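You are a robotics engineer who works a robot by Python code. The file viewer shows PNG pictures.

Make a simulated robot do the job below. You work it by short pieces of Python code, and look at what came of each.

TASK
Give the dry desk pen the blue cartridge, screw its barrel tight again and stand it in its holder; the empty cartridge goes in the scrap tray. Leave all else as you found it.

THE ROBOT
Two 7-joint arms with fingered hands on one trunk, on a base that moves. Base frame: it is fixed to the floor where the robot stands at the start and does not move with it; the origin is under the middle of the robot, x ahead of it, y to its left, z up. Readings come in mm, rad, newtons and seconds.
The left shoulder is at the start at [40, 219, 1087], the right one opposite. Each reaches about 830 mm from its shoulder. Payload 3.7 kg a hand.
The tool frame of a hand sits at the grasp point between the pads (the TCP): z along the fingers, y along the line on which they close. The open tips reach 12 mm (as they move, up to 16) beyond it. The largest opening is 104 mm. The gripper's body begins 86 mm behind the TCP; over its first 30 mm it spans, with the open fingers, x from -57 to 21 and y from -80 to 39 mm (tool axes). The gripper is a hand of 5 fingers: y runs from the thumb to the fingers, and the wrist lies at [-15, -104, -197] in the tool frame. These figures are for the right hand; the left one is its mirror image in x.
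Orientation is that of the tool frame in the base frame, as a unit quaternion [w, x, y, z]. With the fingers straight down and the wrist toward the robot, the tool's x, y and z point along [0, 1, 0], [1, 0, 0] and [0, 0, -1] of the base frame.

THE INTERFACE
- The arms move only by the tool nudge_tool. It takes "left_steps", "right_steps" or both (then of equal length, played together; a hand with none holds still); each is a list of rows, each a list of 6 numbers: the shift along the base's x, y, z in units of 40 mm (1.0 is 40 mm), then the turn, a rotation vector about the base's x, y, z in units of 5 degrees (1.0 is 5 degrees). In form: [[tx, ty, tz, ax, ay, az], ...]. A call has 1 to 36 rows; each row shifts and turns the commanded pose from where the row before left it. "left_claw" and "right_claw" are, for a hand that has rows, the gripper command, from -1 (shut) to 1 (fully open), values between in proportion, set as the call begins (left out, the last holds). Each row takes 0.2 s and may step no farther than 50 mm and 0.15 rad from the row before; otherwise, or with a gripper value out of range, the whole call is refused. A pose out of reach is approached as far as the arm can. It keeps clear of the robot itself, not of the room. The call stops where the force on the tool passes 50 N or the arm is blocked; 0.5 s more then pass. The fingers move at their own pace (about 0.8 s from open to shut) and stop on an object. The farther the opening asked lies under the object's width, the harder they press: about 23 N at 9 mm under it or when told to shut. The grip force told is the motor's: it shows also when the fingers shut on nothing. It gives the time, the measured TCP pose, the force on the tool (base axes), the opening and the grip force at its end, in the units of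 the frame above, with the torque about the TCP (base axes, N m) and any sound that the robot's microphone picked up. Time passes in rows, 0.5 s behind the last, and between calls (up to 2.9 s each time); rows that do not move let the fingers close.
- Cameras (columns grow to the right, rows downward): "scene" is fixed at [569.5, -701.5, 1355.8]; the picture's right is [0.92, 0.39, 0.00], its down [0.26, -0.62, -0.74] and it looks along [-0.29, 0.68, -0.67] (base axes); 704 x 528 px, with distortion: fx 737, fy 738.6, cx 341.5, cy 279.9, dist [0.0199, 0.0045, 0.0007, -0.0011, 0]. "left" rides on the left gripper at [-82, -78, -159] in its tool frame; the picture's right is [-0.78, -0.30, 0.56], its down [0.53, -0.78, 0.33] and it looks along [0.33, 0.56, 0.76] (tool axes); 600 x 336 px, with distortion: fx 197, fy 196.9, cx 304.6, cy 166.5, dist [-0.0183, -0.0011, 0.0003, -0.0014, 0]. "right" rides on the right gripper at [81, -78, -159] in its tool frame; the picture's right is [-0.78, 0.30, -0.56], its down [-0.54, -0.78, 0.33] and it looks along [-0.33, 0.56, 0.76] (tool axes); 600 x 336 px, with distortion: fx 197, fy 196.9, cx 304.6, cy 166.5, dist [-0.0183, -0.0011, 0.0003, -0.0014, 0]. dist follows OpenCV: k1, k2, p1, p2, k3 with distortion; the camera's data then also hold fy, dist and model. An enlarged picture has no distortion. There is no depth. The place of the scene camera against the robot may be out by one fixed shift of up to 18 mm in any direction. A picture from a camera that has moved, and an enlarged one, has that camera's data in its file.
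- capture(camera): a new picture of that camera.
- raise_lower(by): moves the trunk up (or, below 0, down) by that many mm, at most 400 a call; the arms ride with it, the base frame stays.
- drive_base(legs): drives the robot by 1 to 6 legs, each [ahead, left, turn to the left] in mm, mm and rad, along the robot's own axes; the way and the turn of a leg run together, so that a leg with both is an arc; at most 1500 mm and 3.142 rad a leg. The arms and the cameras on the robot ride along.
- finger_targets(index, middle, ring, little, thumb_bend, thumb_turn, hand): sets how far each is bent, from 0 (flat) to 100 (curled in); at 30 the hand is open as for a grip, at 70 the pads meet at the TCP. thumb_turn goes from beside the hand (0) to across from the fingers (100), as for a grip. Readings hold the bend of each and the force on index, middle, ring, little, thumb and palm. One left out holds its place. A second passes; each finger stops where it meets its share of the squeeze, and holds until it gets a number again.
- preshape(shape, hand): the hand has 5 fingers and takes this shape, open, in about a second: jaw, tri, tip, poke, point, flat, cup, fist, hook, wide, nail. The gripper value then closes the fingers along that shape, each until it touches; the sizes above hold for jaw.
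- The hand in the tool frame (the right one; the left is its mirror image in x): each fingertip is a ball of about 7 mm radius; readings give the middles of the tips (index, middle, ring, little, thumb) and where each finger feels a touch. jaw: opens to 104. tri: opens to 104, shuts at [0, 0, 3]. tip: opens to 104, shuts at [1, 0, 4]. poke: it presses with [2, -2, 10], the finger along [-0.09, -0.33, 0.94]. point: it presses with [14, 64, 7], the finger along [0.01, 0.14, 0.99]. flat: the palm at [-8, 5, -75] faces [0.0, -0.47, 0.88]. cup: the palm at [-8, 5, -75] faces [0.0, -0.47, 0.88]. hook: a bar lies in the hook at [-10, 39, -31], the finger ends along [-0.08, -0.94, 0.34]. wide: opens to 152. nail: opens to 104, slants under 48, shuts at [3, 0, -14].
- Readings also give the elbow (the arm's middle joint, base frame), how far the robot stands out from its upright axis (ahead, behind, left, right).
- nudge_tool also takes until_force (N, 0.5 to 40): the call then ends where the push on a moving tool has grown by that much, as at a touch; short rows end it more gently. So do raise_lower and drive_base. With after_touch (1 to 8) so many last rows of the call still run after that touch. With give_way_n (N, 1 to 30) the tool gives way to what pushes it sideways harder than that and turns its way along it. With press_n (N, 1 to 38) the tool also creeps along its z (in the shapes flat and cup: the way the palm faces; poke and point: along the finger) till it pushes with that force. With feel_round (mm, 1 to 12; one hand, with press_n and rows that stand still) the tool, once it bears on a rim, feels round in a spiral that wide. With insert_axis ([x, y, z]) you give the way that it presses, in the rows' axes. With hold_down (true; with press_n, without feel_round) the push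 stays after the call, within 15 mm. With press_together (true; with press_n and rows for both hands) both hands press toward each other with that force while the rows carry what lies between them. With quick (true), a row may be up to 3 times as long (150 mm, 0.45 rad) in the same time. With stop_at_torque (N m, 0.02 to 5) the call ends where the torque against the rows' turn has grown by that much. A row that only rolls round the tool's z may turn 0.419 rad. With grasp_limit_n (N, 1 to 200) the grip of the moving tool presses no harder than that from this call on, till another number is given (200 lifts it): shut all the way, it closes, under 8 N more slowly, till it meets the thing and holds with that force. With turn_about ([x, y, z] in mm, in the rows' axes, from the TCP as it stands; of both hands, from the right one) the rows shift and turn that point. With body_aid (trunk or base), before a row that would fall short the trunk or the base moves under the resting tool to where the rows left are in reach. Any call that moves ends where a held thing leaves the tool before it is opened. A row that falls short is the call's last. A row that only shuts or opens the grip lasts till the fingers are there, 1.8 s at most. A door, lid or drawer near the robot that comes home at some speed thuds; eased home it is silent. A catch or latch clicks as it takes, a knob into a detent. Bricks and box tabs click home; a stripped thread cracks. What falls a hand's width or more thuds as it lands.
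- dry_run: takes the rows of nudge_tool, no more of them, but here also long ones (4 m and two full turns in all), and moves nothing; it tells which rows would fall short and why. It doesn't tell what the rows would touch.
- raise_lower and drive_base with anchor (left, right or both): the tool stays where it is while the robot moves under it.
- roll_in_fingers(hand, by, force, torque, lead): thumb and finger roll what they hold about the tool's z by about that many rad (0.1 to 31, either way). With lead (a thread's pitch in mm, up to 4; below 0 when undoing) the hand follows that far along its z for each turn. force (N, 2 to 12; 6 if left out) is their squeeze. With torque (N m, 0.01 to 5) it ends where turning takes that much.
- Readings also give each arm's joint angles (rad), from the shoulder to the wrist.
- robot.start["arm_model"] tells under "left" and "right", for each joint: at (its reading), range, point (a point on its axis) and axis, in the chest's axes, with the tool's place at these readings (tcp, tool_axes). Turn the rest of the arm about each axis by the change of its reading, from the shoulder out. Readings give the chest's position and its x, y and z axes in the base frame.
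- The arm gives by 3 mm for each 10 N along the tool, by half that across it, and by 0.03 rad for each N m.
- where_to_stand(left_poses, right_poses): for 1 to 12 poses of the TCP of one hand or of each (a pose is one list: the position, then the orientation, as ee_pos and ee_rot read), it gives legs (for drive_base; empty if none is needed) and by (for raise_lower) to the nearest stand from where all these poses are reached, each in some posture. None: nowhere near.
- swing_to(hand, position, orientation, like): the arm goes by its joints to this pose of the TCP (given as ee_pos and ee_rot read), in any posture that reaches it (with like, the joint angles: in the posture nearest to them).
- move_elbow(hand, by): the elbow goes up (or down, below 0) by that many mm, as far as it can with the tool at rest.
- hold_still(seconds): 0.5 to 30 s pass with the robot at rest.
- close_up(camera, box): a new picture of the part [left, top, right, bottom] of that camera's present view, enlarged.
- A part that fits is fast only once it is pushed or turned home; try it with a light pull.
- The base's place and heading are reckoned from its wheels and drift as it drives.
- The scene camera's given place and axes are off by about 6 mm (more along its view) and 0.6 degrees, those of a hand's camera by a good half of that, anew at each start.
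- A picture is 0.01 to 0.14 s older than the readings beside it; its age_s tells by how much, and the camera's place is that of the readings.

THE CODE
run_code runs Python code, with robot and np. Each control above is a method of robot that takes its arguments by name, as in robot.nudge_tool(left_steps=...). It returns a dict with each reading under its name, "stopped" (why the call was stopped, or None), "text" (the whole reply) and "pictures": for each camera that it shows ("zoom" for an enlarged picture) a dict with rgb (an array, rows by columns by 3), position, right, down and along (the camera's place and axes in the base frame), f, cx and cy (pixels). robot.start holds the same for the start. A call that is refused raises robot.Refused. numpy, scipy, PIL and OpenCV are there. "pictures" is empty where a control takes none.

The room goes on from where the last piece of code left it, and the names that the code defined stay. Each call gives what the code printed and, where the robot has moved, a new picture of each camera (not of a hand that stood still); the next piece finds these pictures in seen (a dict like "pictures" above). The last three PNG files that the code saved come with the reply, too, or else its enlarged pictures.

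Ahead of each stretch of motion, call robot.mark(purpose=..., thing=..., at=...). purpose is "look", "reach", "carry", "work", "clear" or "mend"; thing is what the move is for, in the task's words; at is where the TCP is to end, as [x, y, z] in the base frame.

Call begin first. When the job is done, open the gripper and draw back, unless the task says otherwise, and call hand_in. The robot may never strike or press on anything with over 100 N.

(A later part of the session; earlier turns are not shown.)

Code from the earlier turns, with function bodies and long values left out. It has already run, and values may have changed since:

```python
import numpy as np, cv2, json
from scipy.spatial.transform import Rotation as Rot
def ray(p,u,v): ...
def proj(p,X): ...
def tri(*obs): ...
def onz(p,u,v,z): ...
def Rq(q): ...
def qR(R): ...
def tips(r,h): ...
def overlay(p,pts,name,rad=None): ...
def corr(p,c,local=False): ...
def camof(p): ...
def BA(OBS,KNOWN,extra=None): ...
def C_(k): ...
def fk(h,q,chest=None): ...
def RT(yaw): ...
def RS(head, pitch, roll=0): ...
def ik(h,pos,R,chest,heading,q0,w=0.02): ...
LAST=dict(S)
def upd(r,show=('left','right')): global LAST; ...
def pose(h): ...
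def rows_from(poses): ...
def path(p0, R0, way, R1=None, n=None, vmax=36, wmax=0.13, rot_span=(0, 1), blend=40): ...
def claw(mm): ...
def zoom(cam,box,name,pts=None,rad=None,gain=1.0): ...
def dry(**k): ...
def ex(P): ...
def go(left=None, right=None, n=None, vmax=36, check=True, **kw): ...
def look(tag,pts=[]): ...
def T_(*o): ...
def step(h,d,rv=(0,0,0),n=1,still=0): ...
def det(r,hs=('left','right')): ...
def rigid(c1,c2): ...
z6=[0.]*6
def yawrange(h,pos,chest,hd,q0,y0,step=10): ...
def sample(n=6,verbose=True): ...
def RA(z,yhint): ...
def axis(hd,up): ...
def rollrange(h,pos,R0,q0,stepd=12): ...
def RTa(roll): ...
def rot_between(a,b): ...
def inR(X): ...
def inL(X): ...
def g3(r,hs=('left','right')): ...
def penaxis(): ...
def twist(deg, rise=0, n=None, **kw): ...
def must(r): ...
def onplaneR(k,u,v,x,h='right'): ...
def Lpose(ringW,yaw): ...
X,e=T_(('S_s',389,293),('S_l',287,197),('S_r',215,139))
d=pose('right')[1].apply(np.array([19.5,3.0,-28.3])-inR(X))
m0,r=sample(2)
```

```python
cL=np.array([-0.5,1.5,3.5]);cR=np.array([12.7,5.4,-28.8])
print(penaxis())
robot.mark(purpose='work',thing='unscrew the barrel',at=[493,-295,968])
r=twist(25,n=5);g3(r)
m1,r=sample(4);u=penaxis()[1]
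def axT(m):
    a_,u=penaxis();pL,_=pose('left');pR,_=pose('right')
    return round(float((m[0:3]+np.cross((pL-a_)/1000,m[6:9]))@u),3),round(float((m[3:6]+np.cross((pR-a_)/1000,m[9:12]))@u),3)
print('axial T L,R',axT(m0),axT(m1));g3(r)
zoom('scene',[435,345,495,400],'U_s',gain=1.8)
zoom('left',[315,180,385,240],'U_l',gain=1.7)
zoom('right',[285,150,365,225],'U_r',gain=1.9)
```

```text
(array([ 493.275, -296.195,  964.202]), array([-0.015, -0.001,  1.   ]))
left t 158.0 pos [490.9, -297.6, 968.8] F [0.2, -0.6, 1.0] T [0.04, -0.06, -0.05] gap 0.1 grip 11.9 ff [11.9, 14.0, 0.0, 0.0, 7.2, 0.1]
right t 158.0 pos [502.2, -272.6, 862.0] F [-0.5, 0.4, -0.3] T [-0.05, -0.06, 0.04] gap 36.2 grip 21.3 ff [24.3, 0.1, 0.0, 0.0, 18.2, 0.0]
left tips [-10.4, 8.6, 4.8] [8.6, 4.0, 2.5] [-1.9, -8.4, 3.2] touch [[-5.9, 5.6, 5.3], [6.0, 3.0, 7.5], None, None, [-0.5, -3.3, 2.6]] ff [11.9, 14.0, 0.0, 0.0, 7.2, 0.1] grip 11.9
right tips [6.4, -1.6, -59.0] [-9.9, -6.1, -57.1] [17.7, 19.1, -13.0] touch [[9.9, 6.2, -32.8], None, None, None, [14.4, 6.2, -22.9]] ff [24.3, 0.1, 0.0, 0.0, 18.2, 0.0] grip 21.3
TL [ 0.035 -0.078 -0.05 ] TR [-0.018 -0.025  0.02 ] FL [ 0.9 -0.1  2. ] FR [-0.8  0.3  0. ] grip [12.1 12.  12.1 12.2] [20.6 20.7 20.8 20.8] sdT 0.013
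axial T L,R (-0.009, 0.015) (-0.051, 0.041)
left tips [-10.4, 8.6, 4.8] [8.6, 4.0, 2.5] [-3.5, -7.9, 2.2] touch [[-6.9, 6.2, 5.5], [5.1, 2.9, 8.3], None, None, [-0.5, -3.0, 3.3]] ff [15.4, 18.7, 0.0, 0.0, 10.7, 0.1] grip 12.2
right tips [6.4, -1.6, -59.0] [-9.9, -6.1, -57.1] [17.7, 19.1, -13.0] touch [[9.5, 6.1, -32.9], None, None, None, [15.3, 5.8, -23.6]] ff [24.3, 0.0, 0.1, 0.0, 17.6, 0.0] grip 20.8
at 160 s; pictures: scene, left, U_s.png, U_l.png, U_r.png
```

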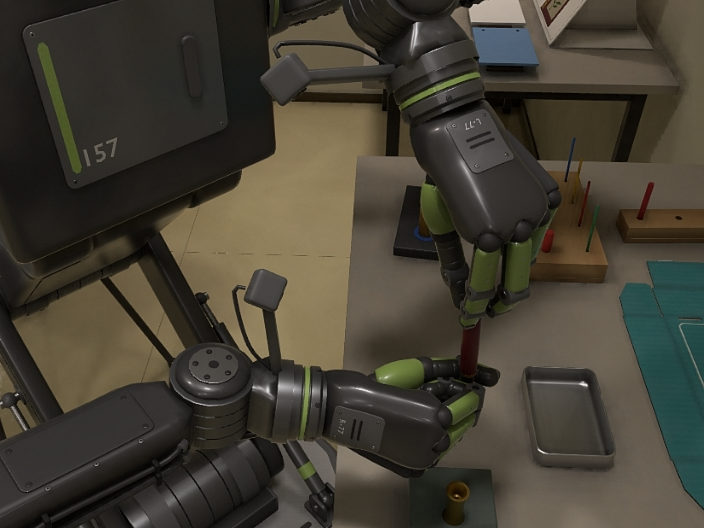

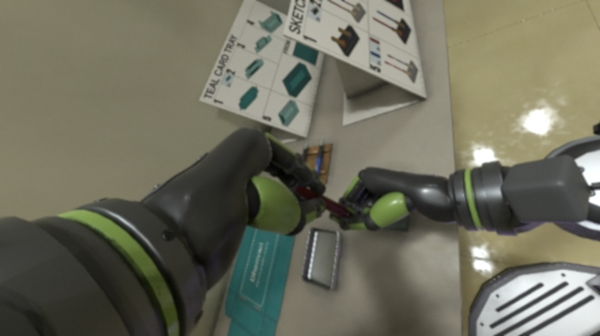

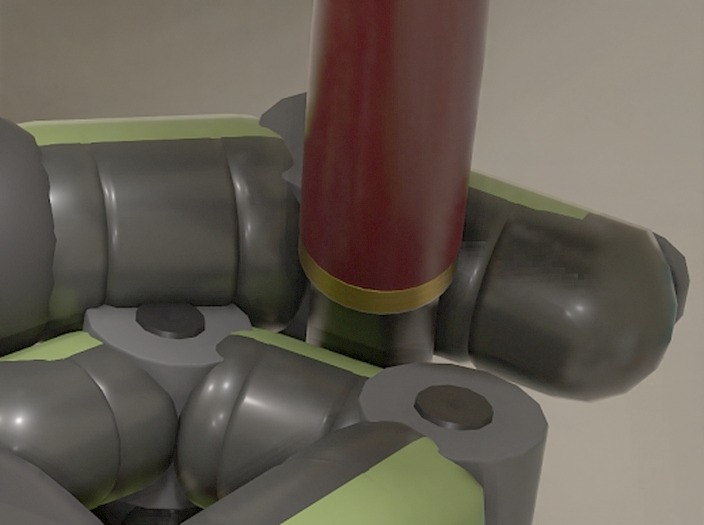

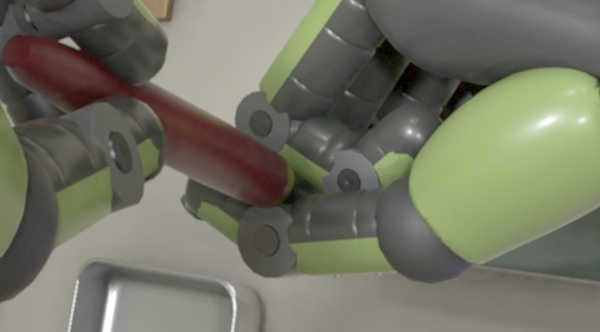

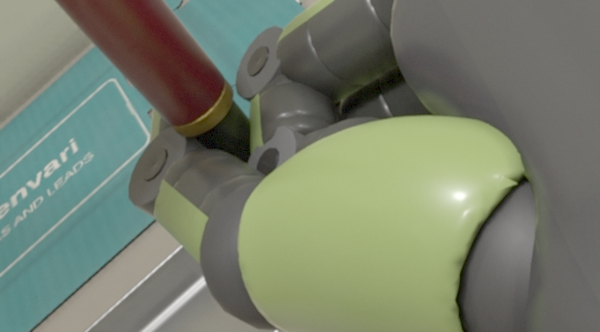

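```python
cL=np.array([-0.5,2.0,3.5])
r=twist(45,n=7);g3(r)
m1,r=sample(3);print('axial T L,R',axT(m1));g3(r)
zoom('scene',[435,345,495,400],'V_s',gain=1.8)
zoom('left',[315,180,385,240],'V_l',gain=1.9)
zoom('right',[295,165,335,200],'V_r',gain=1.9)
```

```text
left t 161.9 pos [489.4, -300.0, 969.2] F [0.9, -0.1, 2.3] T [0.07, -0.04, -0.04] gap 0.1 grip 11.7 ff [11.8, 11.4, 0.1, 0.0, 8.8, 0.0]
right t 161.9 pos [501.6, -273.3, 862.0] F [-0.6, 1.1, 0.4] T [0.0, -0.02, 0.04] gap 35.7 grip 18.5 ff [21.3, 0.0, 0.0, 0.0, 15.5, 0.0]
left tips [-9.7, 5.4, 3.6] [8.5, 4.3, 5.1] [0.2, -8.4, 2.6] touch [[-7.2, 4.2, 4.8], [5.1, 4.5, 9.4], None, None, [0.4, -3.0, 2.8]] ff [11.8, 11.4, 0.1, 0.0, 8.8, 0.0] grip 11.7
right tips [6.4, -1.6, -59.0] [-9.9, -6.1, -57.1] [17.7, 19.1, -13.0] touch [[10.7, 6.4, -33.0], None, None, None, [15.5, 7.8, -21.9]] ff [21.3, 0.0, 0.0, 0.0, 15.5, 0.0] grip 18.5
TL [ 0.063 -0.06  -0.057] TR [ 0.007 -0.04   0.023] FL [0.3 0.2 2.8] FR [-0.5 -0.1  0.1] grip [12.1 11.5 12.5] [19.  18.2 18.9] sdT 0.02
axial T L,R (-0.057, 0.037)
left tips [-9.7, 5.4, 3.6] [9.7, 5.0, 4.1] [0.2, -8.4, 2.6] touch [[-5.6, 4.1, 5.1], [5.8, 4.4, 8.7], None, None, [-0.1, -2.7, 2.6]] ff [13.2, 13.5, 0.0, 0.1, 9.5, 0.0] grip 12.5
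right tips [6.4, -1.6, -59.0] [-9.9, -6.1, -57.1] [17.7, 19.1, -13.0] touch [[10.4, 5.8, -33.1], None, None, None, [16.4, 6.3, -21.6]] ff [21.7, 0.0, 0.1, 0.0, 15.6, 0.0] grip 18.9
at 163 s; pictures: scene, left, V_s.png, V_l.png, V_r.png
```

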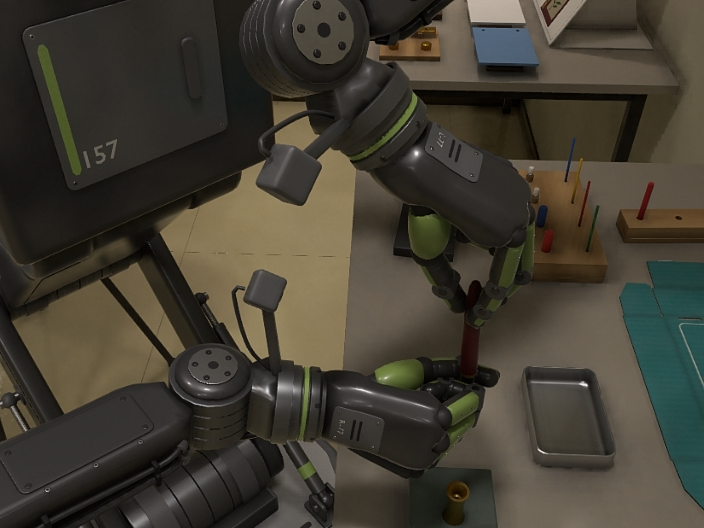

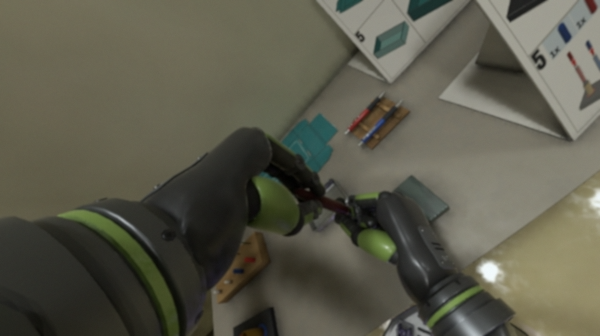

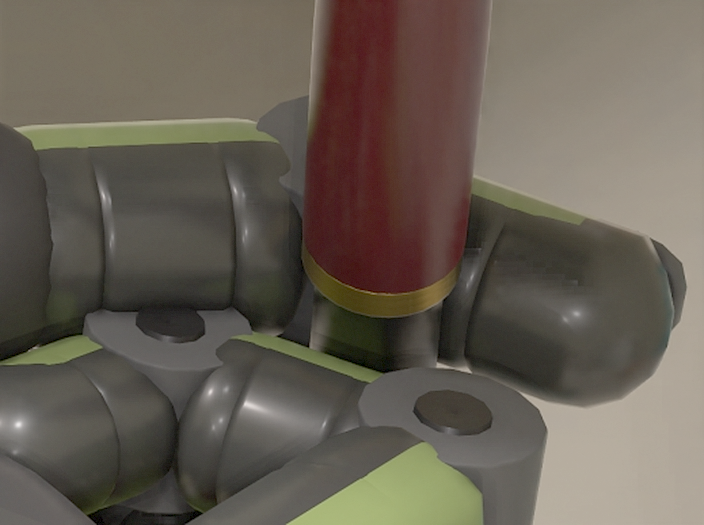

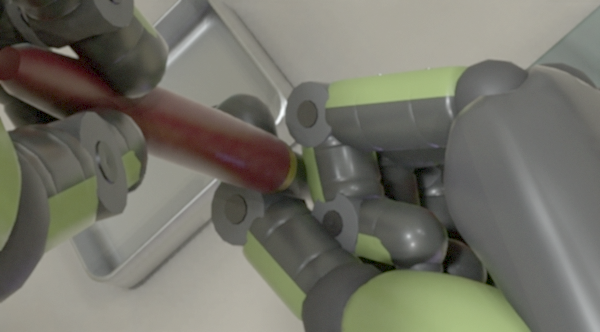

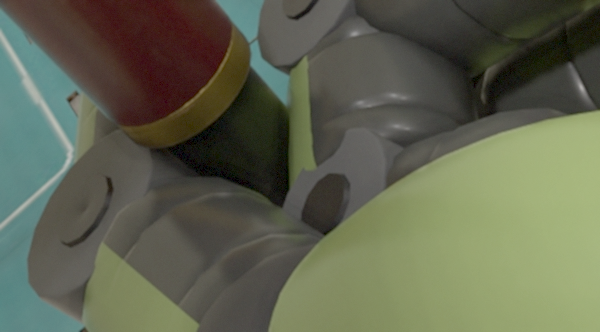

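```python
r=twist(85,rise=1.0,n=12);g3(r)
m1,r=sample(3);print('axial T L,R',axT(m1));g3(r)
zoom('scene',[435,345,495,400],'W_s',gain=1.8)
zoom('right',[195,60,345,210],'W_r2',gain=1.9)
zoom('right',[295,165,335,200],'W_r',gain=1.9)
```

```text
left t 166.7 pos [492.5, -299.4, 969.9] F [-0.9, -0.3, -0.4] T [-0.02, -0.03, -0.02] gap 0.1 grip 8.2 ff [9.6, 8.5, 0.1, 0.0, 7.6, 0.0]
right t 166.7 pos [501.8, -273.0, 862.4] F [0.7, 1.8, 0.3] T [-0.13, -0.07, 0.01] gap 36.1 grip 19.9 ff [23.1, 0.0, 0.0, 0.0, 17.2, 0.0]
left tips [-10.2, 5.7, 4.1] [9.6, 2.6, 4.0] [0.2, -8.4, 2.6] touch [[-6.4, 4.7, 4.9], [5.4, 3.4, 5.4], None, None, [-0.3, -2.8, 2.8]] ff [9.6, 8.5, 0.1, 0.0, 7.6, 0.0] grip 8.2
right tips [6.4, -1.6, -59.0] [-9.9, -6.1, -57.1] [17.1, 19.4, -13.0] touch [[10.0, 6.0, -32.7], None, None, None, [15.2, 7.4, -22.1]] ff [23.1, 0.0, 0.0, 0.0, 17.2, 0.0] grip 19.9
TL [-0.017  0.003  0.007] TR [-0.12   0.02  -0.003] FL [ 0.3 -1.1 -0.6] FR [-0.3  1.4  0.3] grip [8.6 8.2 8.6] [19.9 20.7 20.2] sdT 0.015
axial T L,R (0.008, 0.015)
left tips [-10.2, 5.7, 4.1] [9.6, 2.6, 4.0] [0.2, -8.4, 2.6] touch [[-6.5, 4.1, 5.6], [6.5, 4.1, 5.0], None, None, [0.0, -3.6, 3.3]] ff [9.4, 8.4, 0.0, 0.0, 7.6, 0.0] grip 8.6
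right tips [6.4, -1.6, -59.0] [-9.9, -6.1, -57.1] [17.1, 19.4, -13.0] touch [[10.5, 6.3, -33.0], None, None, None, [16.1, 7.6, -21.5]] ff [23.1, 0.0, 0.0, 0.1, 17.0, 0.0] grip 20.2
at 168 s; pictures: scene, left, W_s.png, W_r2.png, W_r.png
```

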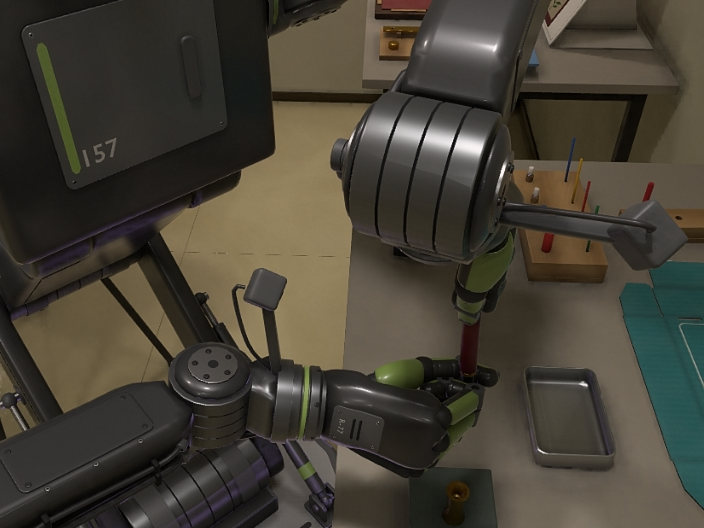

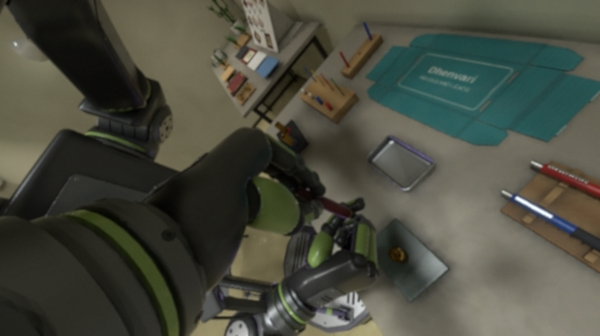

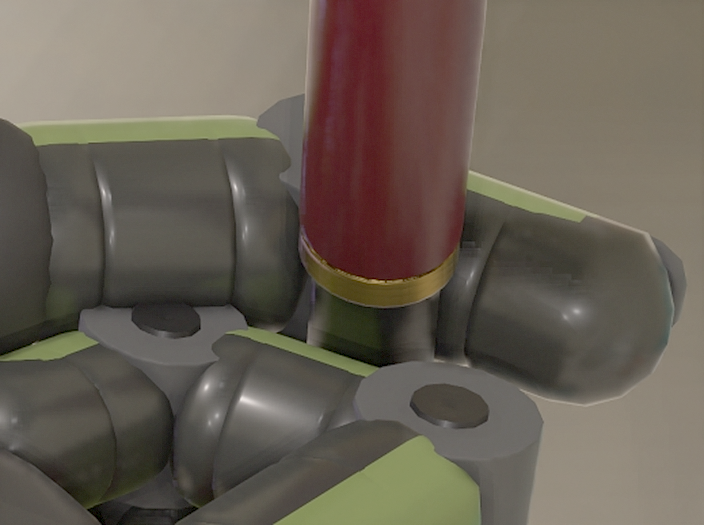

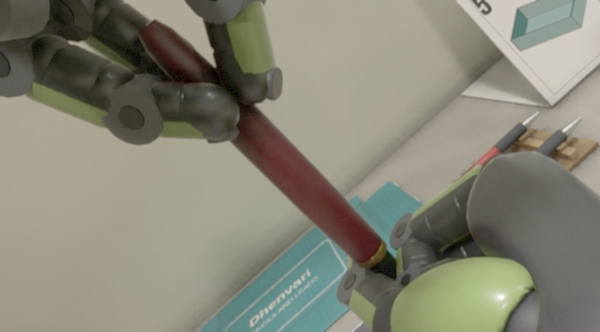

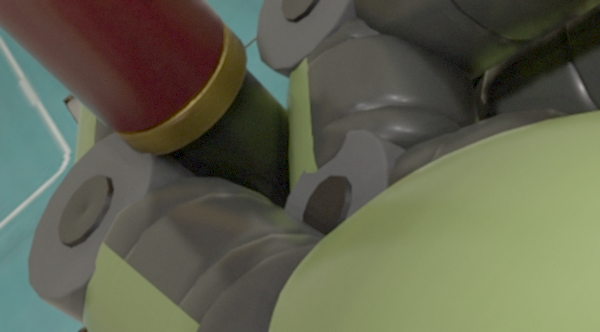

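```python
r=upd(robot.nudge_tool(left_steps=[z6]*2,left_claw=claw(28)));g3(r)
zoom('scene',[420,290,520,400],'X_s',gain=1.8)
zoom('left',[275,160,385,240],'X_l',gain=1.9)
zoom('right',[195,60,345,210],'X_r',gain=1.9)
```

```text
left t 169.5 pos [492.6, -299.4, 970.2] F [0.5, 0.0, -0.4] T [0.0, -0.01, -0.01] gap 28.5 grip 0.1 ff [0.0, 0.0, 0.0, 0.0, 0.3, 0.0]
right t 169.5 pos [501.8, -273.3, 862.5] F [0.0, 0.2, 0.0] T [-0.06, 0.03, -0.04] gap 36.1 grip 18.8 ff [21.9, 0.0, 0.0, 0.0, 15.7, 0.0]
left tips [-9.3, 21.1, 4.3] [8.6, 21.3, 4.7] [0.5, -22.9, 3.4] touch None ff [0.0, 0.0, 0.0, 0.0, 0.3, 0.0] grip 0.1
right tips [6.4, -1.6, -59.0] [-9.9, -6.1, -57.1] [17.9, 19.0, -14.6] touch [[10.4, 6.0, -33.6], None, None, None, [15.7, 6.6, -23.0]] ff [21.9, 0.0, 0.0, 0.0, 15.7, 0.0] grip 18.8
at 170 s; pictures: scene, left, X_s.png, X_l.png, X_r.png
```

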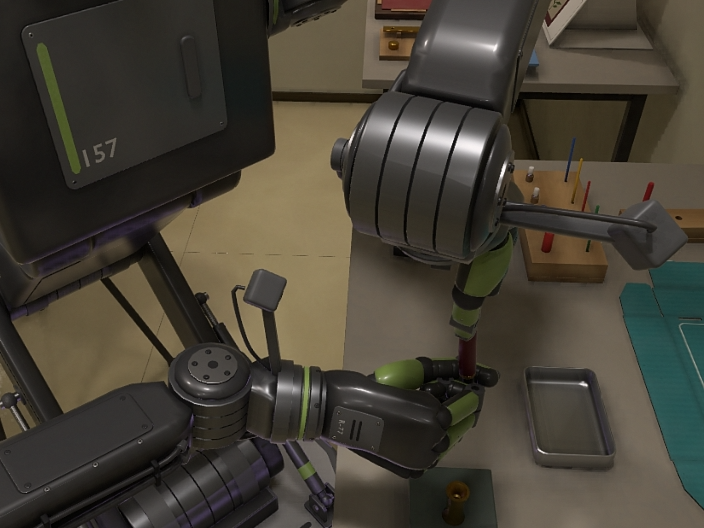

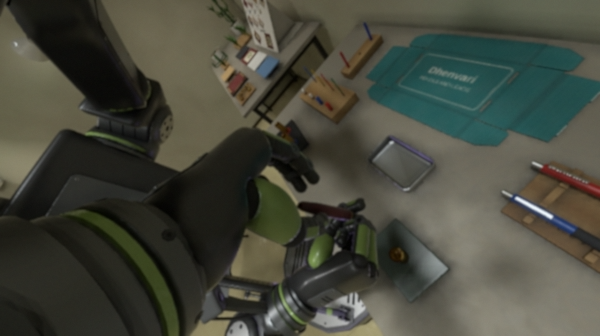

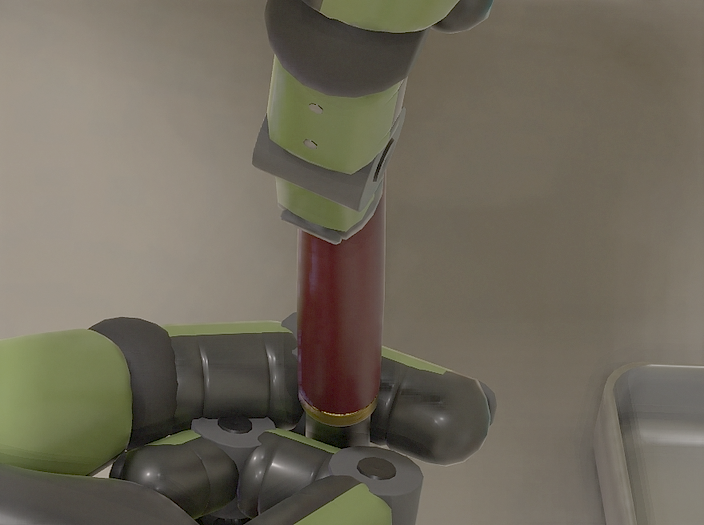

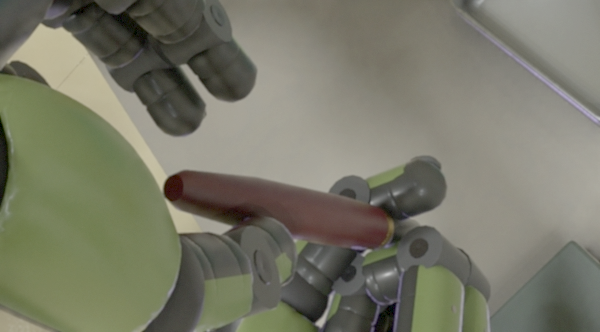

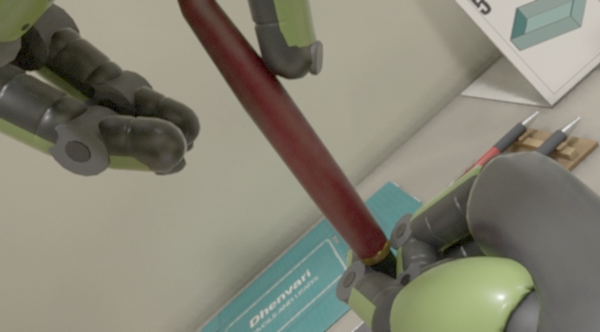

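```python
def line_axis(*obs):
    N=[]
    for k,(u1,v1),(u2,v2) in obs:
        _,d1=ray(C_(k),u1,v1);_,d2=ray(C_(k),u2,v2);n=np.cross(d1,d2);N.append(n/np.linalg.norm(n))
    w,V=np.linalg.eigh(np.array(N).T@np.array(N));a=V[:,0];return a*np.sign(a[2])
ring,e=T_(('X_s',337,408),('X_r',378,254),('X_l',385,229));print(ring,e,inR(ring))
a=line_axis(('X_s',(339,395),(342,245)),('X_r',(375,245),(205,15)),('X_l',(375,227),(175,187)));print(a,np.degrees(np.arccos(a[2])),pose('right')[1].inv().apply(a))
print('at L tips',inL(ring+a*79))
```

```text
[ 497.  -297.2  888.8] [1.4, 0.5, 1.2] [ 19.    8.6 -29.2]
[-0.075 -0.116  0.99 ] 7.940268132109564 [ 0.922  0.061 -0.382]
at L tips [ 1.9 -7.2  2.5]
at 170 s; pictures: none, as the robot has not moved
```

```python
pR,RR=pose('right');pL,RL=pose('left')
cw=pR+RR.apply([13,6.5,-28.3])
dR=rot_between(a,np.array([0,0,1.]));dR=Rot.from_rotvec(dR.as_rotvec()*(9.2/7.94))
pR1=cw+dR.apply(pR-cw);RR1=dR*RR
axy=(cw+dR.apply(ring-cw))[:2];print(axy,pR1)
def yawof(R): y=R.apply([0,1,0]);return np.degrees(np.arctan2(y[1],y[0]))
y0=yawof(RL);print(y0)
def roll(deg,n):
    w=np.ones(n);w[0]=w[-1]=0.55;w=w/w.sum()
    return [[0,0,0,0,0,float(deg*x/5)] for x in w]
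robot.mark(purpose='work',thing='unscrew the barrel',at=[float(axy[0]),float(axy[1]),959])
rl=rows_from(path(pL,RL,[np.r_[axy,959]],RT(y0-8),n=4))+roll(-66-(y0-8),9)
rr=rows_from(path(pR,RR,[pR1],RR1,n=4))+[z6]*9
print(dry(left_steps=rl,right_steps=rr))
r=must(upd(robot.nudge_tool(left_steps=rl,right_steps=rr,left_claw=claw(36))));g3(r,('right',));print(r['left_ee_rot'],yawof(pose('left')[1]))
zoom('scene',[420,290,520,400],'Y_s',gain=1.8)
zoom('left',[275,160,385,240],'Y_l',gain=1.9)
zoom('right',[185,50,345,220],'Y_r',gain=1.9)
```

```text
[ 497.527 -296.38 ] [ 499.895 -276.263  858.998]
93.21061861768557
['every row is in reach']
left t 173.1 pos [497.8, -294.7, 959.9] F [0.7, 0.2, -1.0] T [0.0, 0.03, 0.0] gap 34.9 grip 0.0 ff [0.0, 0.1, 0.1, 0.0, 0.0, 0.1]
right t 173.1 pos [501.6, -276.0, 859.1] F [-0.1, 0.3, 0.7] T [0.04, -0.01, -0.01] gap 36.0 grip 18.0 ff [22.0, 0.0, 0.0, 0.0, 15.2, 0.0]
right tips [6.4, -1.6, -59.0] [-9.9, -6.1, -57.1] [19.1, 19.5, -14.5] touch [[10.7, 5.9, -33.8], None, None, None, [16.0, 6.3, -23.0]] ff [22.0, 0.0, 0.0, 0.0, 15.2, 0.0] grip 18.0
[0.001, 0.978, 0.207, -0.003] -66.09857680022239
at 173 s; pictures: scene, right, left, Y_s.png, Y_l.png, Y_r.png
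```

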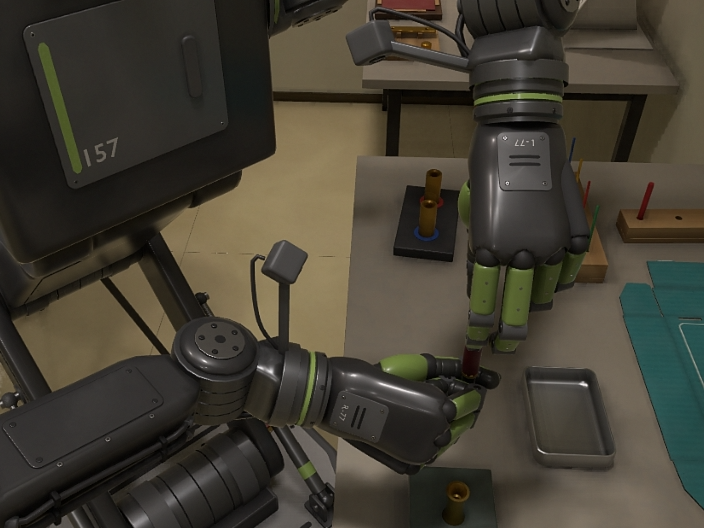

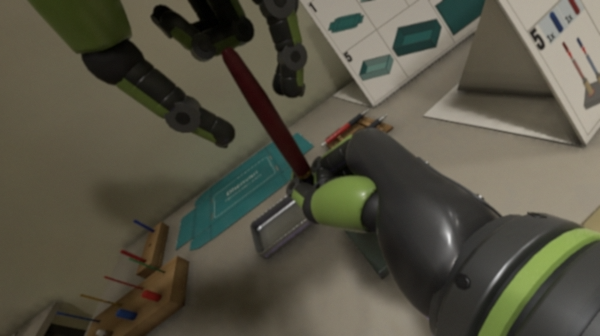

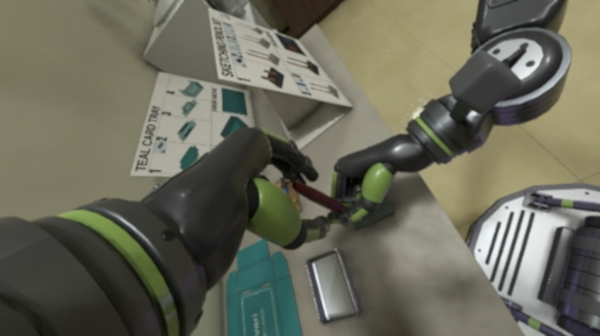

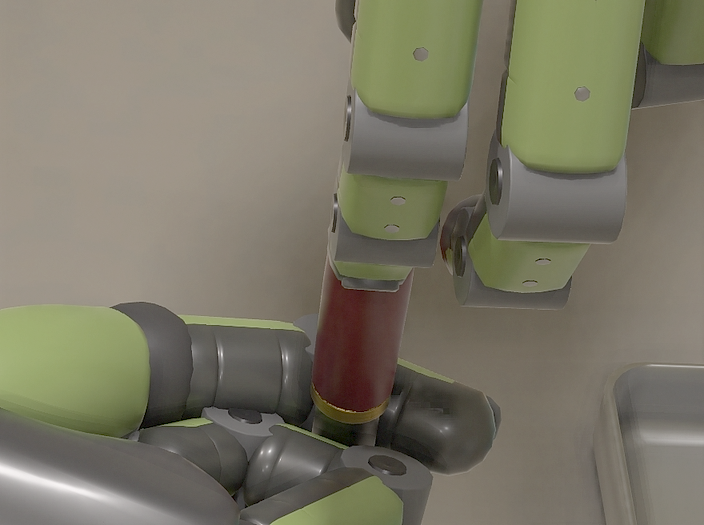

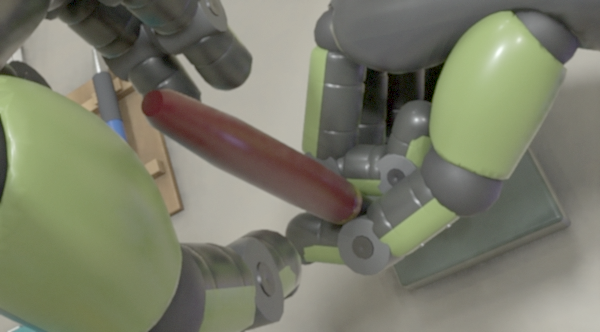

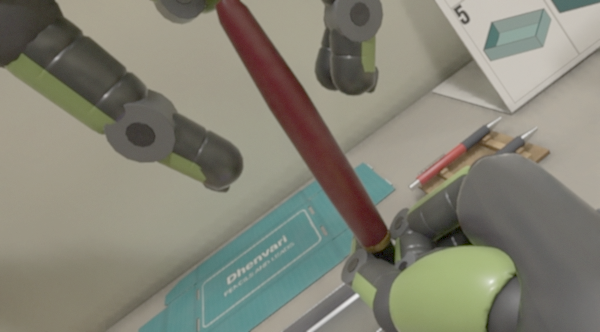

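```python
print(pose('left'),pose('right'))
print(cL,cR)
zoom('scene',[420,290,520,400],'Y_s')
zoom('left',[130,60,400,260],'Y_l')
zoom('right',[185,0,445,280],'Y_r')
```

```text
(array([ 497.8, -294.7,  959.9]), Rotation.from_matrix(array([[ 0.914,  0.405, -0.005],
                            [ 0.405, -0.914, -0.003],
                            [-0.006,  0.001, -1.   ]]))) (array([ 501.6, -276. ,  859.1]), Rotation.from_matrix(array([[ 0.125,  0.891,  0.436],
                            [ 0.383, -0.448,  0.807],
                            [ 0.915,  0.066, -0.398]])))
[-0.5  2.   3.5] [ 12.7   5.4 -28.8]
at 173 s; pictures: Y_s.png, Y_l.png, Y_r.png
```

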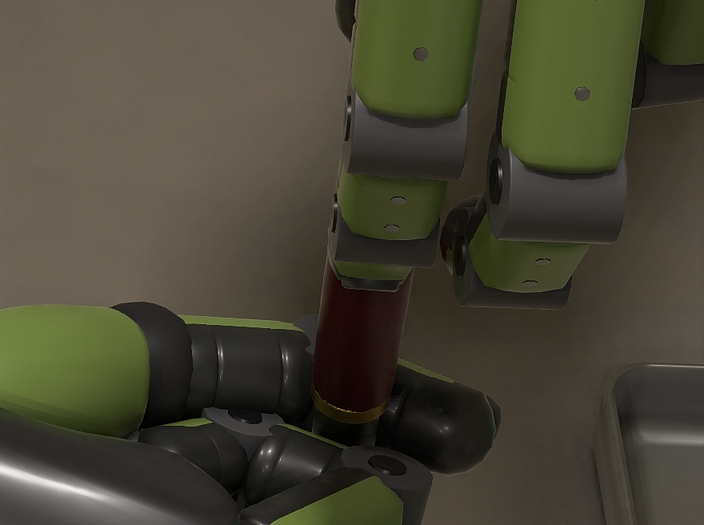

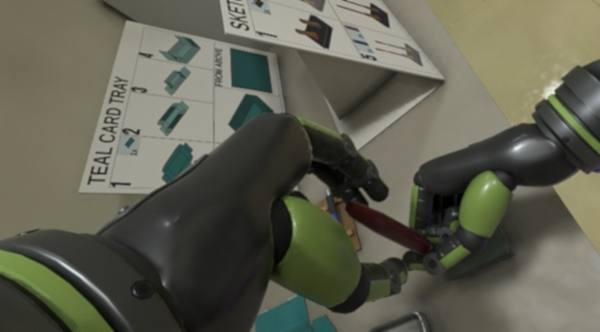

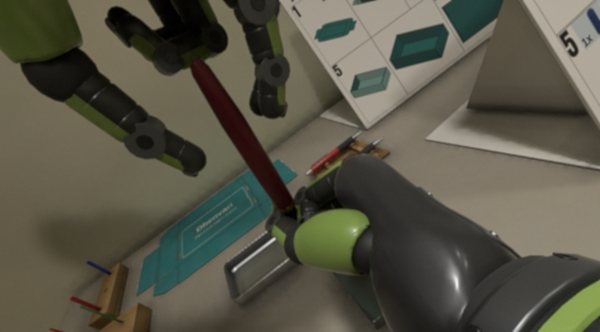

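```python
zoom('left',[275,160,385,240],'Y_l',gain=1.4)
zoom('right',[225,15,345,200],'Y_r',gain=1.4)
zoom('right',[295,150,335,200],'Y_r2',gain=1.4)
print(tips(LAST,'left').round(1))
```

```text
[[ 499.6 -321.1  955.9]
 [ 516.2 -314.8  955.7]
 [ 518.3 -277.8 1014.4]
 [ 527.5 -273.1 1021.3]
 [ 486.8 -271.2  957.3]]
at 173 s; pictures: Y_l.png, Y_r.png, Y_r2.png
```

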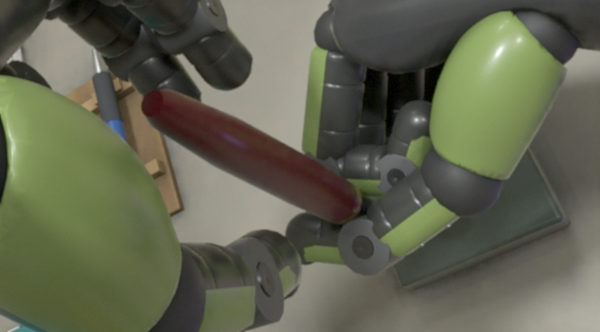

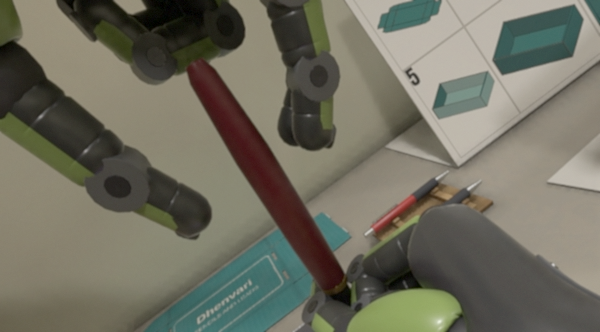

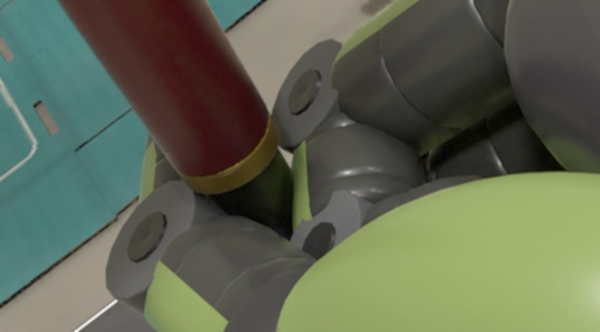

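```python
top=T_(('Y_l',154,103),('Y_r',197,66));print(top)
col=T_(('Y_s',350,400),('Y_r2',229,154),('Y_l',348,203));print(col)
col2=T_(('Y_s',350,400),('Y_r2',229,154));print(col2)
def P(x): return x[0] if isinstance(x,tuple) else x
top=P(top);col=P(col)
u=top-col;print(np.linalg.norm(u),u/np.linalg.norm(u))
pL,RL=pose('left');pR,RR=pose('right')
c=col+(top-col)*(956.4-col[2])/(top[2]-col[2]);print('at tips',c,RL.inv().apply(c-pL))
print('collar in R',RR.inv().apply(col-pR))
```

```text
(array([ 496.5, -301.3,  989.8]), [1.0, 1.0])
(array([ 497.3, -296.2,  890.6]), [0.3, 1.0, 1.1])
(array([ 497.5, -297. ,  891.4]), [0.3, 0.3])
99.33423377667935 [-0.008 -0.051  0.999]
at tips [ 496.769 -299.583  956.4  ] [-2.899  4.044  3.521]
collar in R [ 20.541   7.306 -30.716]
at 173 s; pictures: none, as the robot has not moved
```

```python
cR=RR.inv().apply(np.array([497.4,-296.7,891.])-pR)
u=(top-col)/np.linalg.norm(top-col)
Rn=rot_between(RL.apply([0,0,1.]),-u)*RL
pn=c-Rn.apply(cL)
print(pn,(Rn*RL.inv()).as_rotvec(degrees=True))
robot.mark(purpose='reach',thing='barrel of the desk pen',at=[float(v) for v in pn])
r=must(upd(robot.nudge_tool(left_steps=step('l',pn-pL,(Rn*RL.inv()).as_rotvec(degrees=True),n=2,still=4),left_claw=-1,grasp_limit_n=9)))
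g3(r)
```

```text
[ 496.388 -297.734  959.997] [ 3.126 -0.774 -0.015]
left t 174.8 pos [497.3, -298.0, 958.3] F [0.1, -0.6, -0.4] T [-0.03, 0.01, -0.02] gap 6.0 grip 5.9 ff [3.0, 4.3, 0.0, 0.0, 6.5, 0.0]
right t 174.8 pos [501.6, -276.0, 859.2] F [0.2, 1.4, 0.4] T [0.02, -0.04, 0.0] gap 36.0 grip 18.0 ff [21.8, 0.0, 0.0, 0.0, 15.3, 0.0]
left tips [-9.1, 8.6, 4.0] [7.7, 9.8, 4.0] [0.5, -10.0, 2.6] touch [[-5.1, 5.8, 4.0], [3.9, 5.8, 4.4], None, None, [0.4, -5.0, 3.7]] ff [3.0, 4.3, 0.0, 0.0, 6.5, 0.0] grip 5.9
right tips [6.4, -1.6, -59.0] [-9.9, -6.1, -57.1] [19.1, 19.5, -14.5] touch [[10.9, 5.2, -34.4], None, None, None, [16.2, 7.2, -23.0]] ff [21.8, 0.0, 0.0, 0.0, 15.3, 0.0] grip 18.0
at 175 s; pictures: scene, left
```

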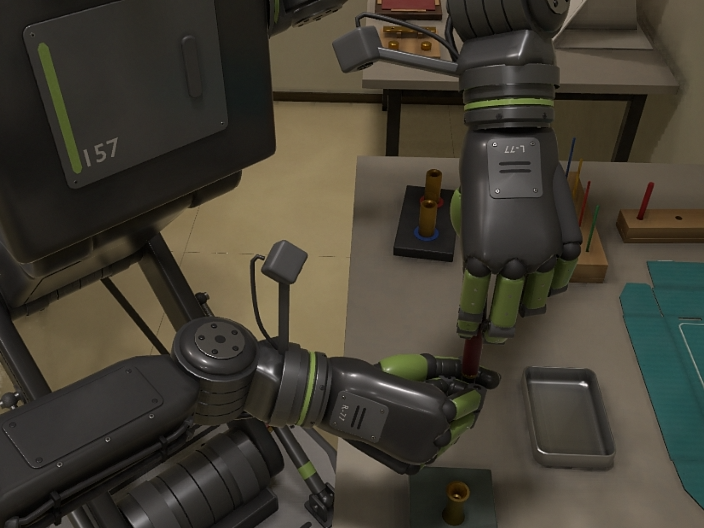

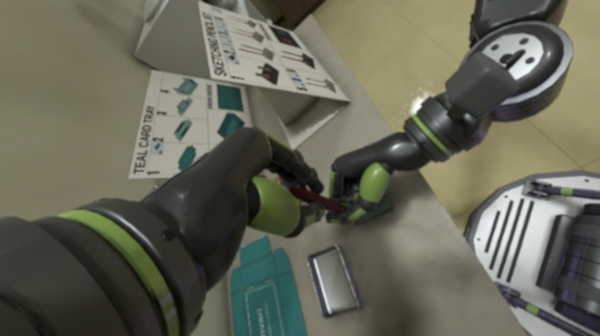

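```python
a_,u=penaxis();print(a_,u)
print(dry(left_steps=step('l',u*0.8,u*160,n=20)))
robot.mark(purpose='work',thing='barrel of the desk pen',at=[float(v) for v in pose('left')[0]])
r=must(twist(160,0.8,n=20));g3(r)
zoom('scene',[435,345,495,400],'Y_s',gain=1.4)
zoom('right',[295,150,335,200],'Y_r2',gain=1.4)
```

```text
[ 497.67  -299.853  954.704] [ 0.004 -0.05   0.999]
['every row is in reach']
left t 179.8 pos [495.3, -303.5, 958.5] F [0.2, -0.5, 1.6] T [0.02, -0.04, -0.01] gap 3.5 grip 6.4 ff [3.5, 3.3, 0.0, 0.0, 6.0, 0.1]
right t 179.8 pos [500.4, -276.7, 857.9] F [0.0, 0.1, -0.1] T [0.05, -0.01, -0.01] gap 36.0 grip 18.3 ff [22.2, 0.0, 0.1, 0.0, 15.4, 0.1]
left tips [-9.1, 8.6, 4.0] [9.0, 10.2, 4.2] [0.5, -10.0, 2.6] touch [[-4.1, 6.3, 3.9], [5.8, 5.9, 3.6], None, None, [0.6, -5.3, 2.8]] ff [3.5, 3.3, 0.0, 0.0, 6.0, 0.1] grip 6.4
right tips [6.1, -2.3, -58.7] [-9.9, -6.1, -57.1] [19.1, 19.5, -14.5] touch [[11.4, 5.5, -33.5], None, None, None, [15.7, 7.5, -23.4]] ff [22.2, 0.0, 0.1, 0.0, 15.4, 0.1] grip 18.3
at 180 s; pictures: scene, left, Y_s.png, Y_r2.png
```

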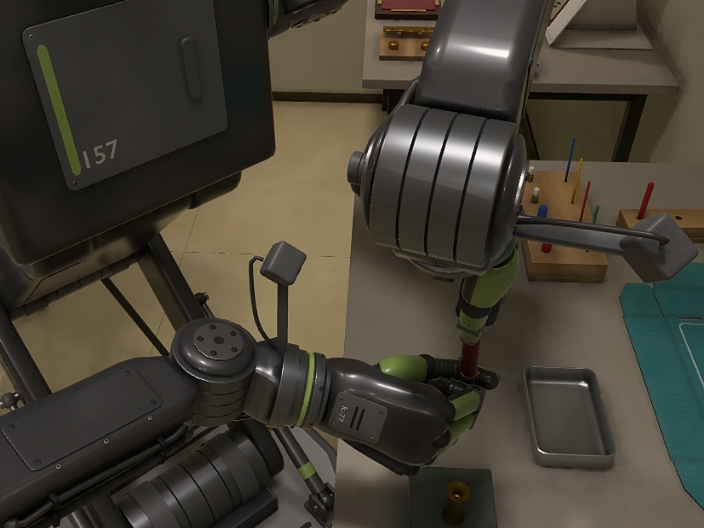

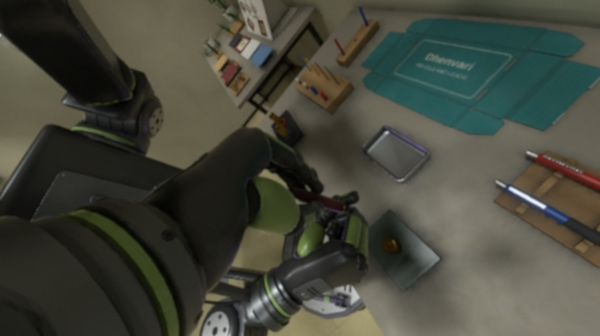

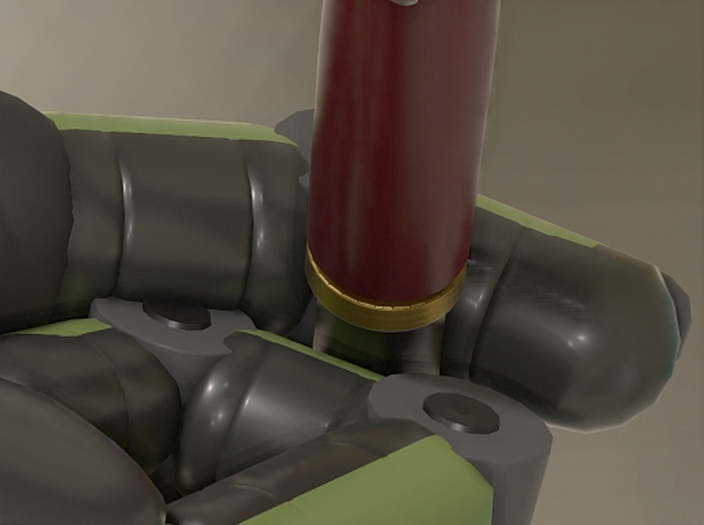

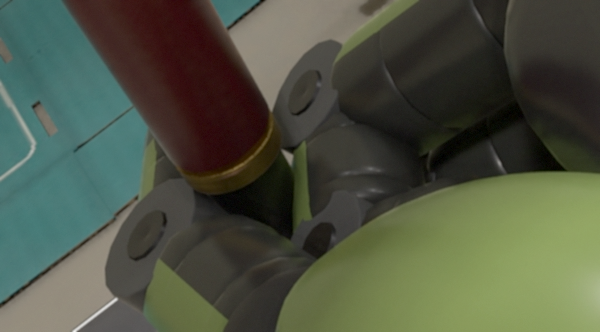

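```python
uR=RR.inv().apply(np.array([0.0,-0.05,0.999]));uR/=np.linalg.norm(uR)
def rollt(deg,n,shift=(0,0,0)):
    z=-pose('left')[1].apply([0,0,1.])
    w=np.ones(n);w[0]=w[-1]=0.55;w=w/w.sum()
    return [[0,0,0]+[float(v) for v in z*deg*x/5] for x in w]
def penR():
    pR,RR=pose('right');return pR+RR.apply(cR),RR.apply(uR)
def centre_err(hgt):
    b_,u=penR();pL,RL=pose('left')
    return b_+u*hgt-(pL+RL.apply(cL)),(rot_between(RL.apply([0,0,1.]),-u)).as_rotvec(degrees=True)
def regrip(back,hgt,lim=9):
    rows=[[0.]*6]+rollt(back,int(np.ceil(abs(back)/23.+0.9)))
    must(upd(robot.nudge_tool(left_steps=rows,left_claw=claw(30)),show=()))
    d,rv=centre_err(hgt);print('corr',d.round(1),rv.round(1),'yaw',round(yawof(pose('left')[1])))
    r=must(upd(robot.nudge_tool(left_steps=step('l',d,rv,n=1,still=4),left_claw=-1,grasp_limit_n=lim)));g3(r,('left',));return r
print(yawof(pose('left')[1]))
print(dry(left_steps=rollt(-166,9)))
r=regrip(-166,65.0)
```

```text
93.99172507582881
['every row is in reach']
corr [1.2 5.9 0.2] [ 0.3 -1.1 -0.1] yaw -72
left t 185.2 pos [497.4, -297.8, 959.9] F [0.1, -0.4, 0.5] T [-0.01, -0.01, -0.03] gap 3.6 grip 6.6 ff [4.4, 2.8, 0.0, 0.0, 6.1, 0.1]
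right t 185.2 pos [501.2, -274.8, 858.2] F [0.0, 0.4, -0.1] T [0.03, 0.02, 0.0] gap 36.0 grip 19.3 ff [22.0, 0.1, 0.1, 0.0, 15.6, 0.0]
left tips [-9.7, 10.8, 5.2] [7.8, 8.3, 5.0] [1.1, -9.9, 3.5] touch [[-5.8, 7.3, 5.2], [3.1, 5.4, 5.8], None, None, [-0.7, -5.0, 3.2]] ff [4.4, 2.8, 0.0, 0.0, 6.1, 0.1] grip 6.6
at 185 s; pictures: scene, left
```

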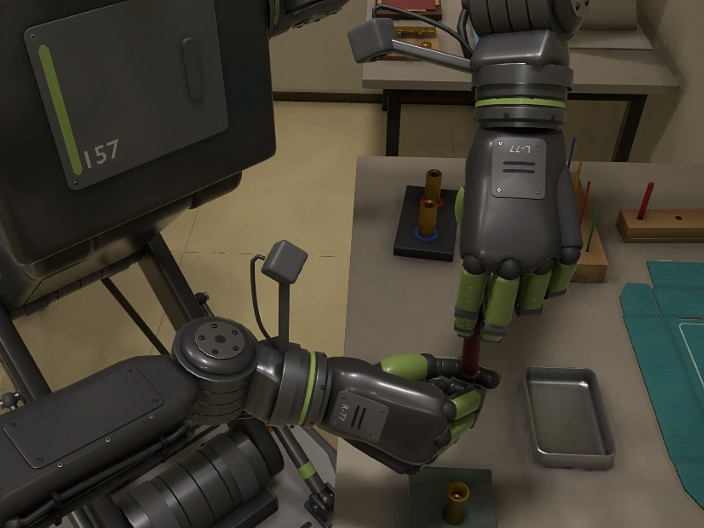

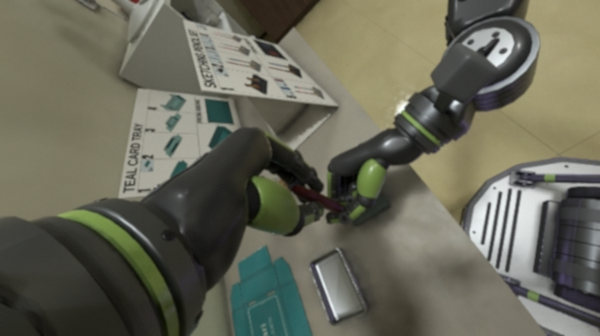

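```python
cL=np.array([-0.7,1.6,4.0])
r=must(twist(168,1.8,n=20));g3(r)
zoom('scene',[450,365,490,395],'Y_s',gain=1.4)
zoom('right',[295,150,335,200],'Y_r2',gain=1.4)
```

```text
left t 189.7 pos [497.8, -300.5, 960.4] F [0.4, -1.0, -1.8] T [-0.01, -0.01, 0.0] gap 3.6 grip 9.1 ff [7.3, 2.9, 0.0, 0.1, 8.3, 0.0]
right t 189.7 pos [500.9, -275.5, 858.7] F [0.0, 0.7, 1.5] T [-0.11, 0.01, -0.02] gap 36.0 grip 18.7 ff [22.0, 0.0, 0.0, 0.0, 16.0, 0.1]
left tips [-8.6, 9.9, 4.0] [9.6, 6.5, 3.1] [0.9, -8.1, 3.4] touch [[-5.8, 6.5, 3.9], [4.2, 5.6, 3.3], None, None, [-0.9, -3.6, 2.7]] ff [7.3, 2.9, 0.0, 0.1, 8.3, 0.0] grip 9.1
right tips [6.1, -2.3, -58.7] [-9.9, -6.1, -57.1] [19.1, 19.5, -14.5] touch [[10.3, 6.3, -34.7], None, None, None, [16.0, 7.2, -22.6]] ff [22.0, 0.0, 0.0, 0.0, 16.0, 0.1] grip 18.7
at 190 s; pictures: scene, left, Y_s.png, Y_r2.png
```

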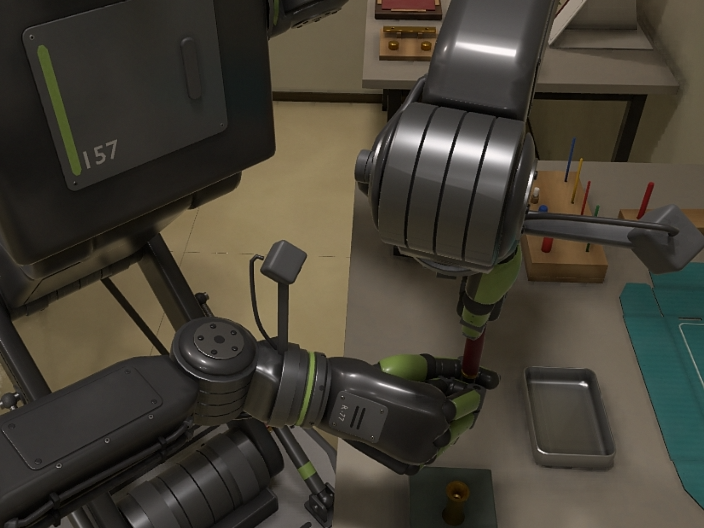

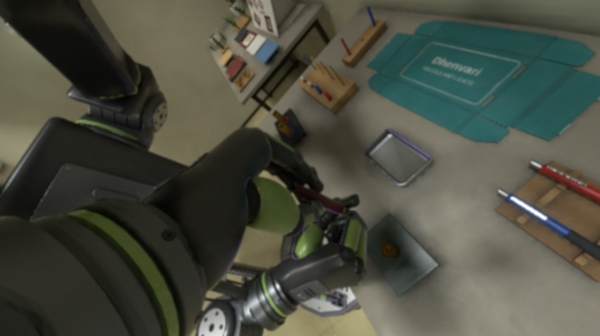

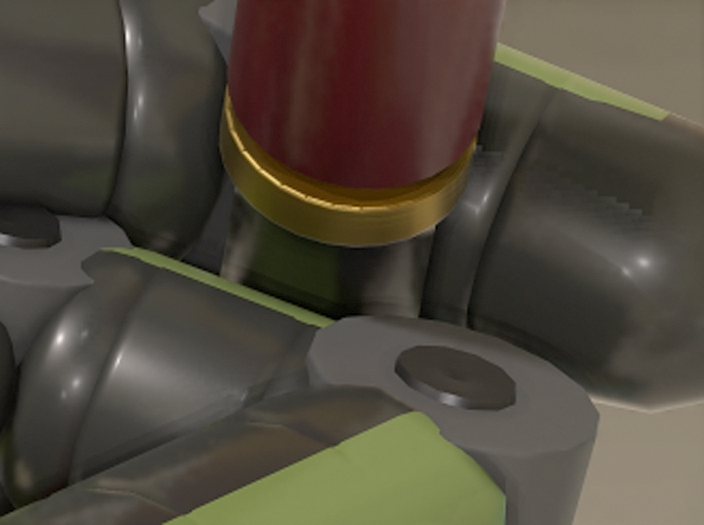

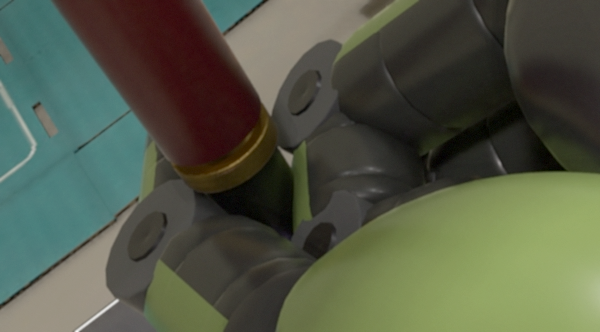

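```python
TURN=483
def stroke():
    global TURN
    y=yawof(pose('left')[1])
    regrip(-72-y,65.0)
    r=must(twist(168,1.8,n=20));g3(r,('left',));TURN+=168;print('TURN',TURN)
    zoom('scene',[450,365,490,395],'Y_s',gain=1.4)
    zoom('right',[295,150,335,200],'Y_r2',gain=1.4)
stroke()
```

```text
corr [ 0.5  3.  -2.2] [-0.5 -0.5 -0. ] yaw -72
left t 194.5 pos [496.7, -298.7, 960.2] F [-0.1, -0.3, 0.0] T [-0.04, -0.01, 0.0] gap 4.2 grip 6.2 ff [4.4, 2.4, 0.0, 0.1, 6.0, 0.0]
right t 194.5 pos [501.2, -274.9, 858.2] F [0.8, 0.1, -0.1] T [-0.04, -0.01, 0.01] gap 36.0 grip 18.8 ff [22.5, 0.1, 0.0, 0.0, 16.1, 0.0]
left tips [-9.4, 7.2, 5.0] [9.0, 6.2, 4.7] [-0.4, -13.3, 3.5] touch [[-4.6, 4.6, 5.7], [3.9, 3.7, 3.2], None, None, [-1.6, -6.4, 3.0]] ff [4.4, 2.4, 0.0, 0.1, 6.0, 0.0] grip 6.2
left t 198.9 pos [497.0, -303.0, 959.1] F [-0.7, 0.3, 1.2] T [0.0, -0.02, 0.0] gap 3.1 grip 9.2 ff [7.8, 5.5, 0.0, 0.1, 8.6, 0.0]
right t 198.9 pos [499.8, -277.5, 857.4] F [-1.2, -0.1, -0.2] T [0.06, 0.02, -0.02] gap 36.0 grip 18.3 ff [22.3, 0.1, 0.0, 0.0, 15.3, 0.1]
left tips [-9.5, 7.0, 4.5] [9.5, 6.4, 2.7] [0.1, -11.8, 3.8] touch [[-5.4, 4.3, 4.2], [4.1, 4.0, 6.4], None, None, [-0.5, -6.6, 2.3]] ff [7.8, 5.5, 0.0, 0.1, 8.6, 0.0] grip 9.2
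TURN 651
at 199 s; pictures: scene, Y_s.png, Y_r2.png
```

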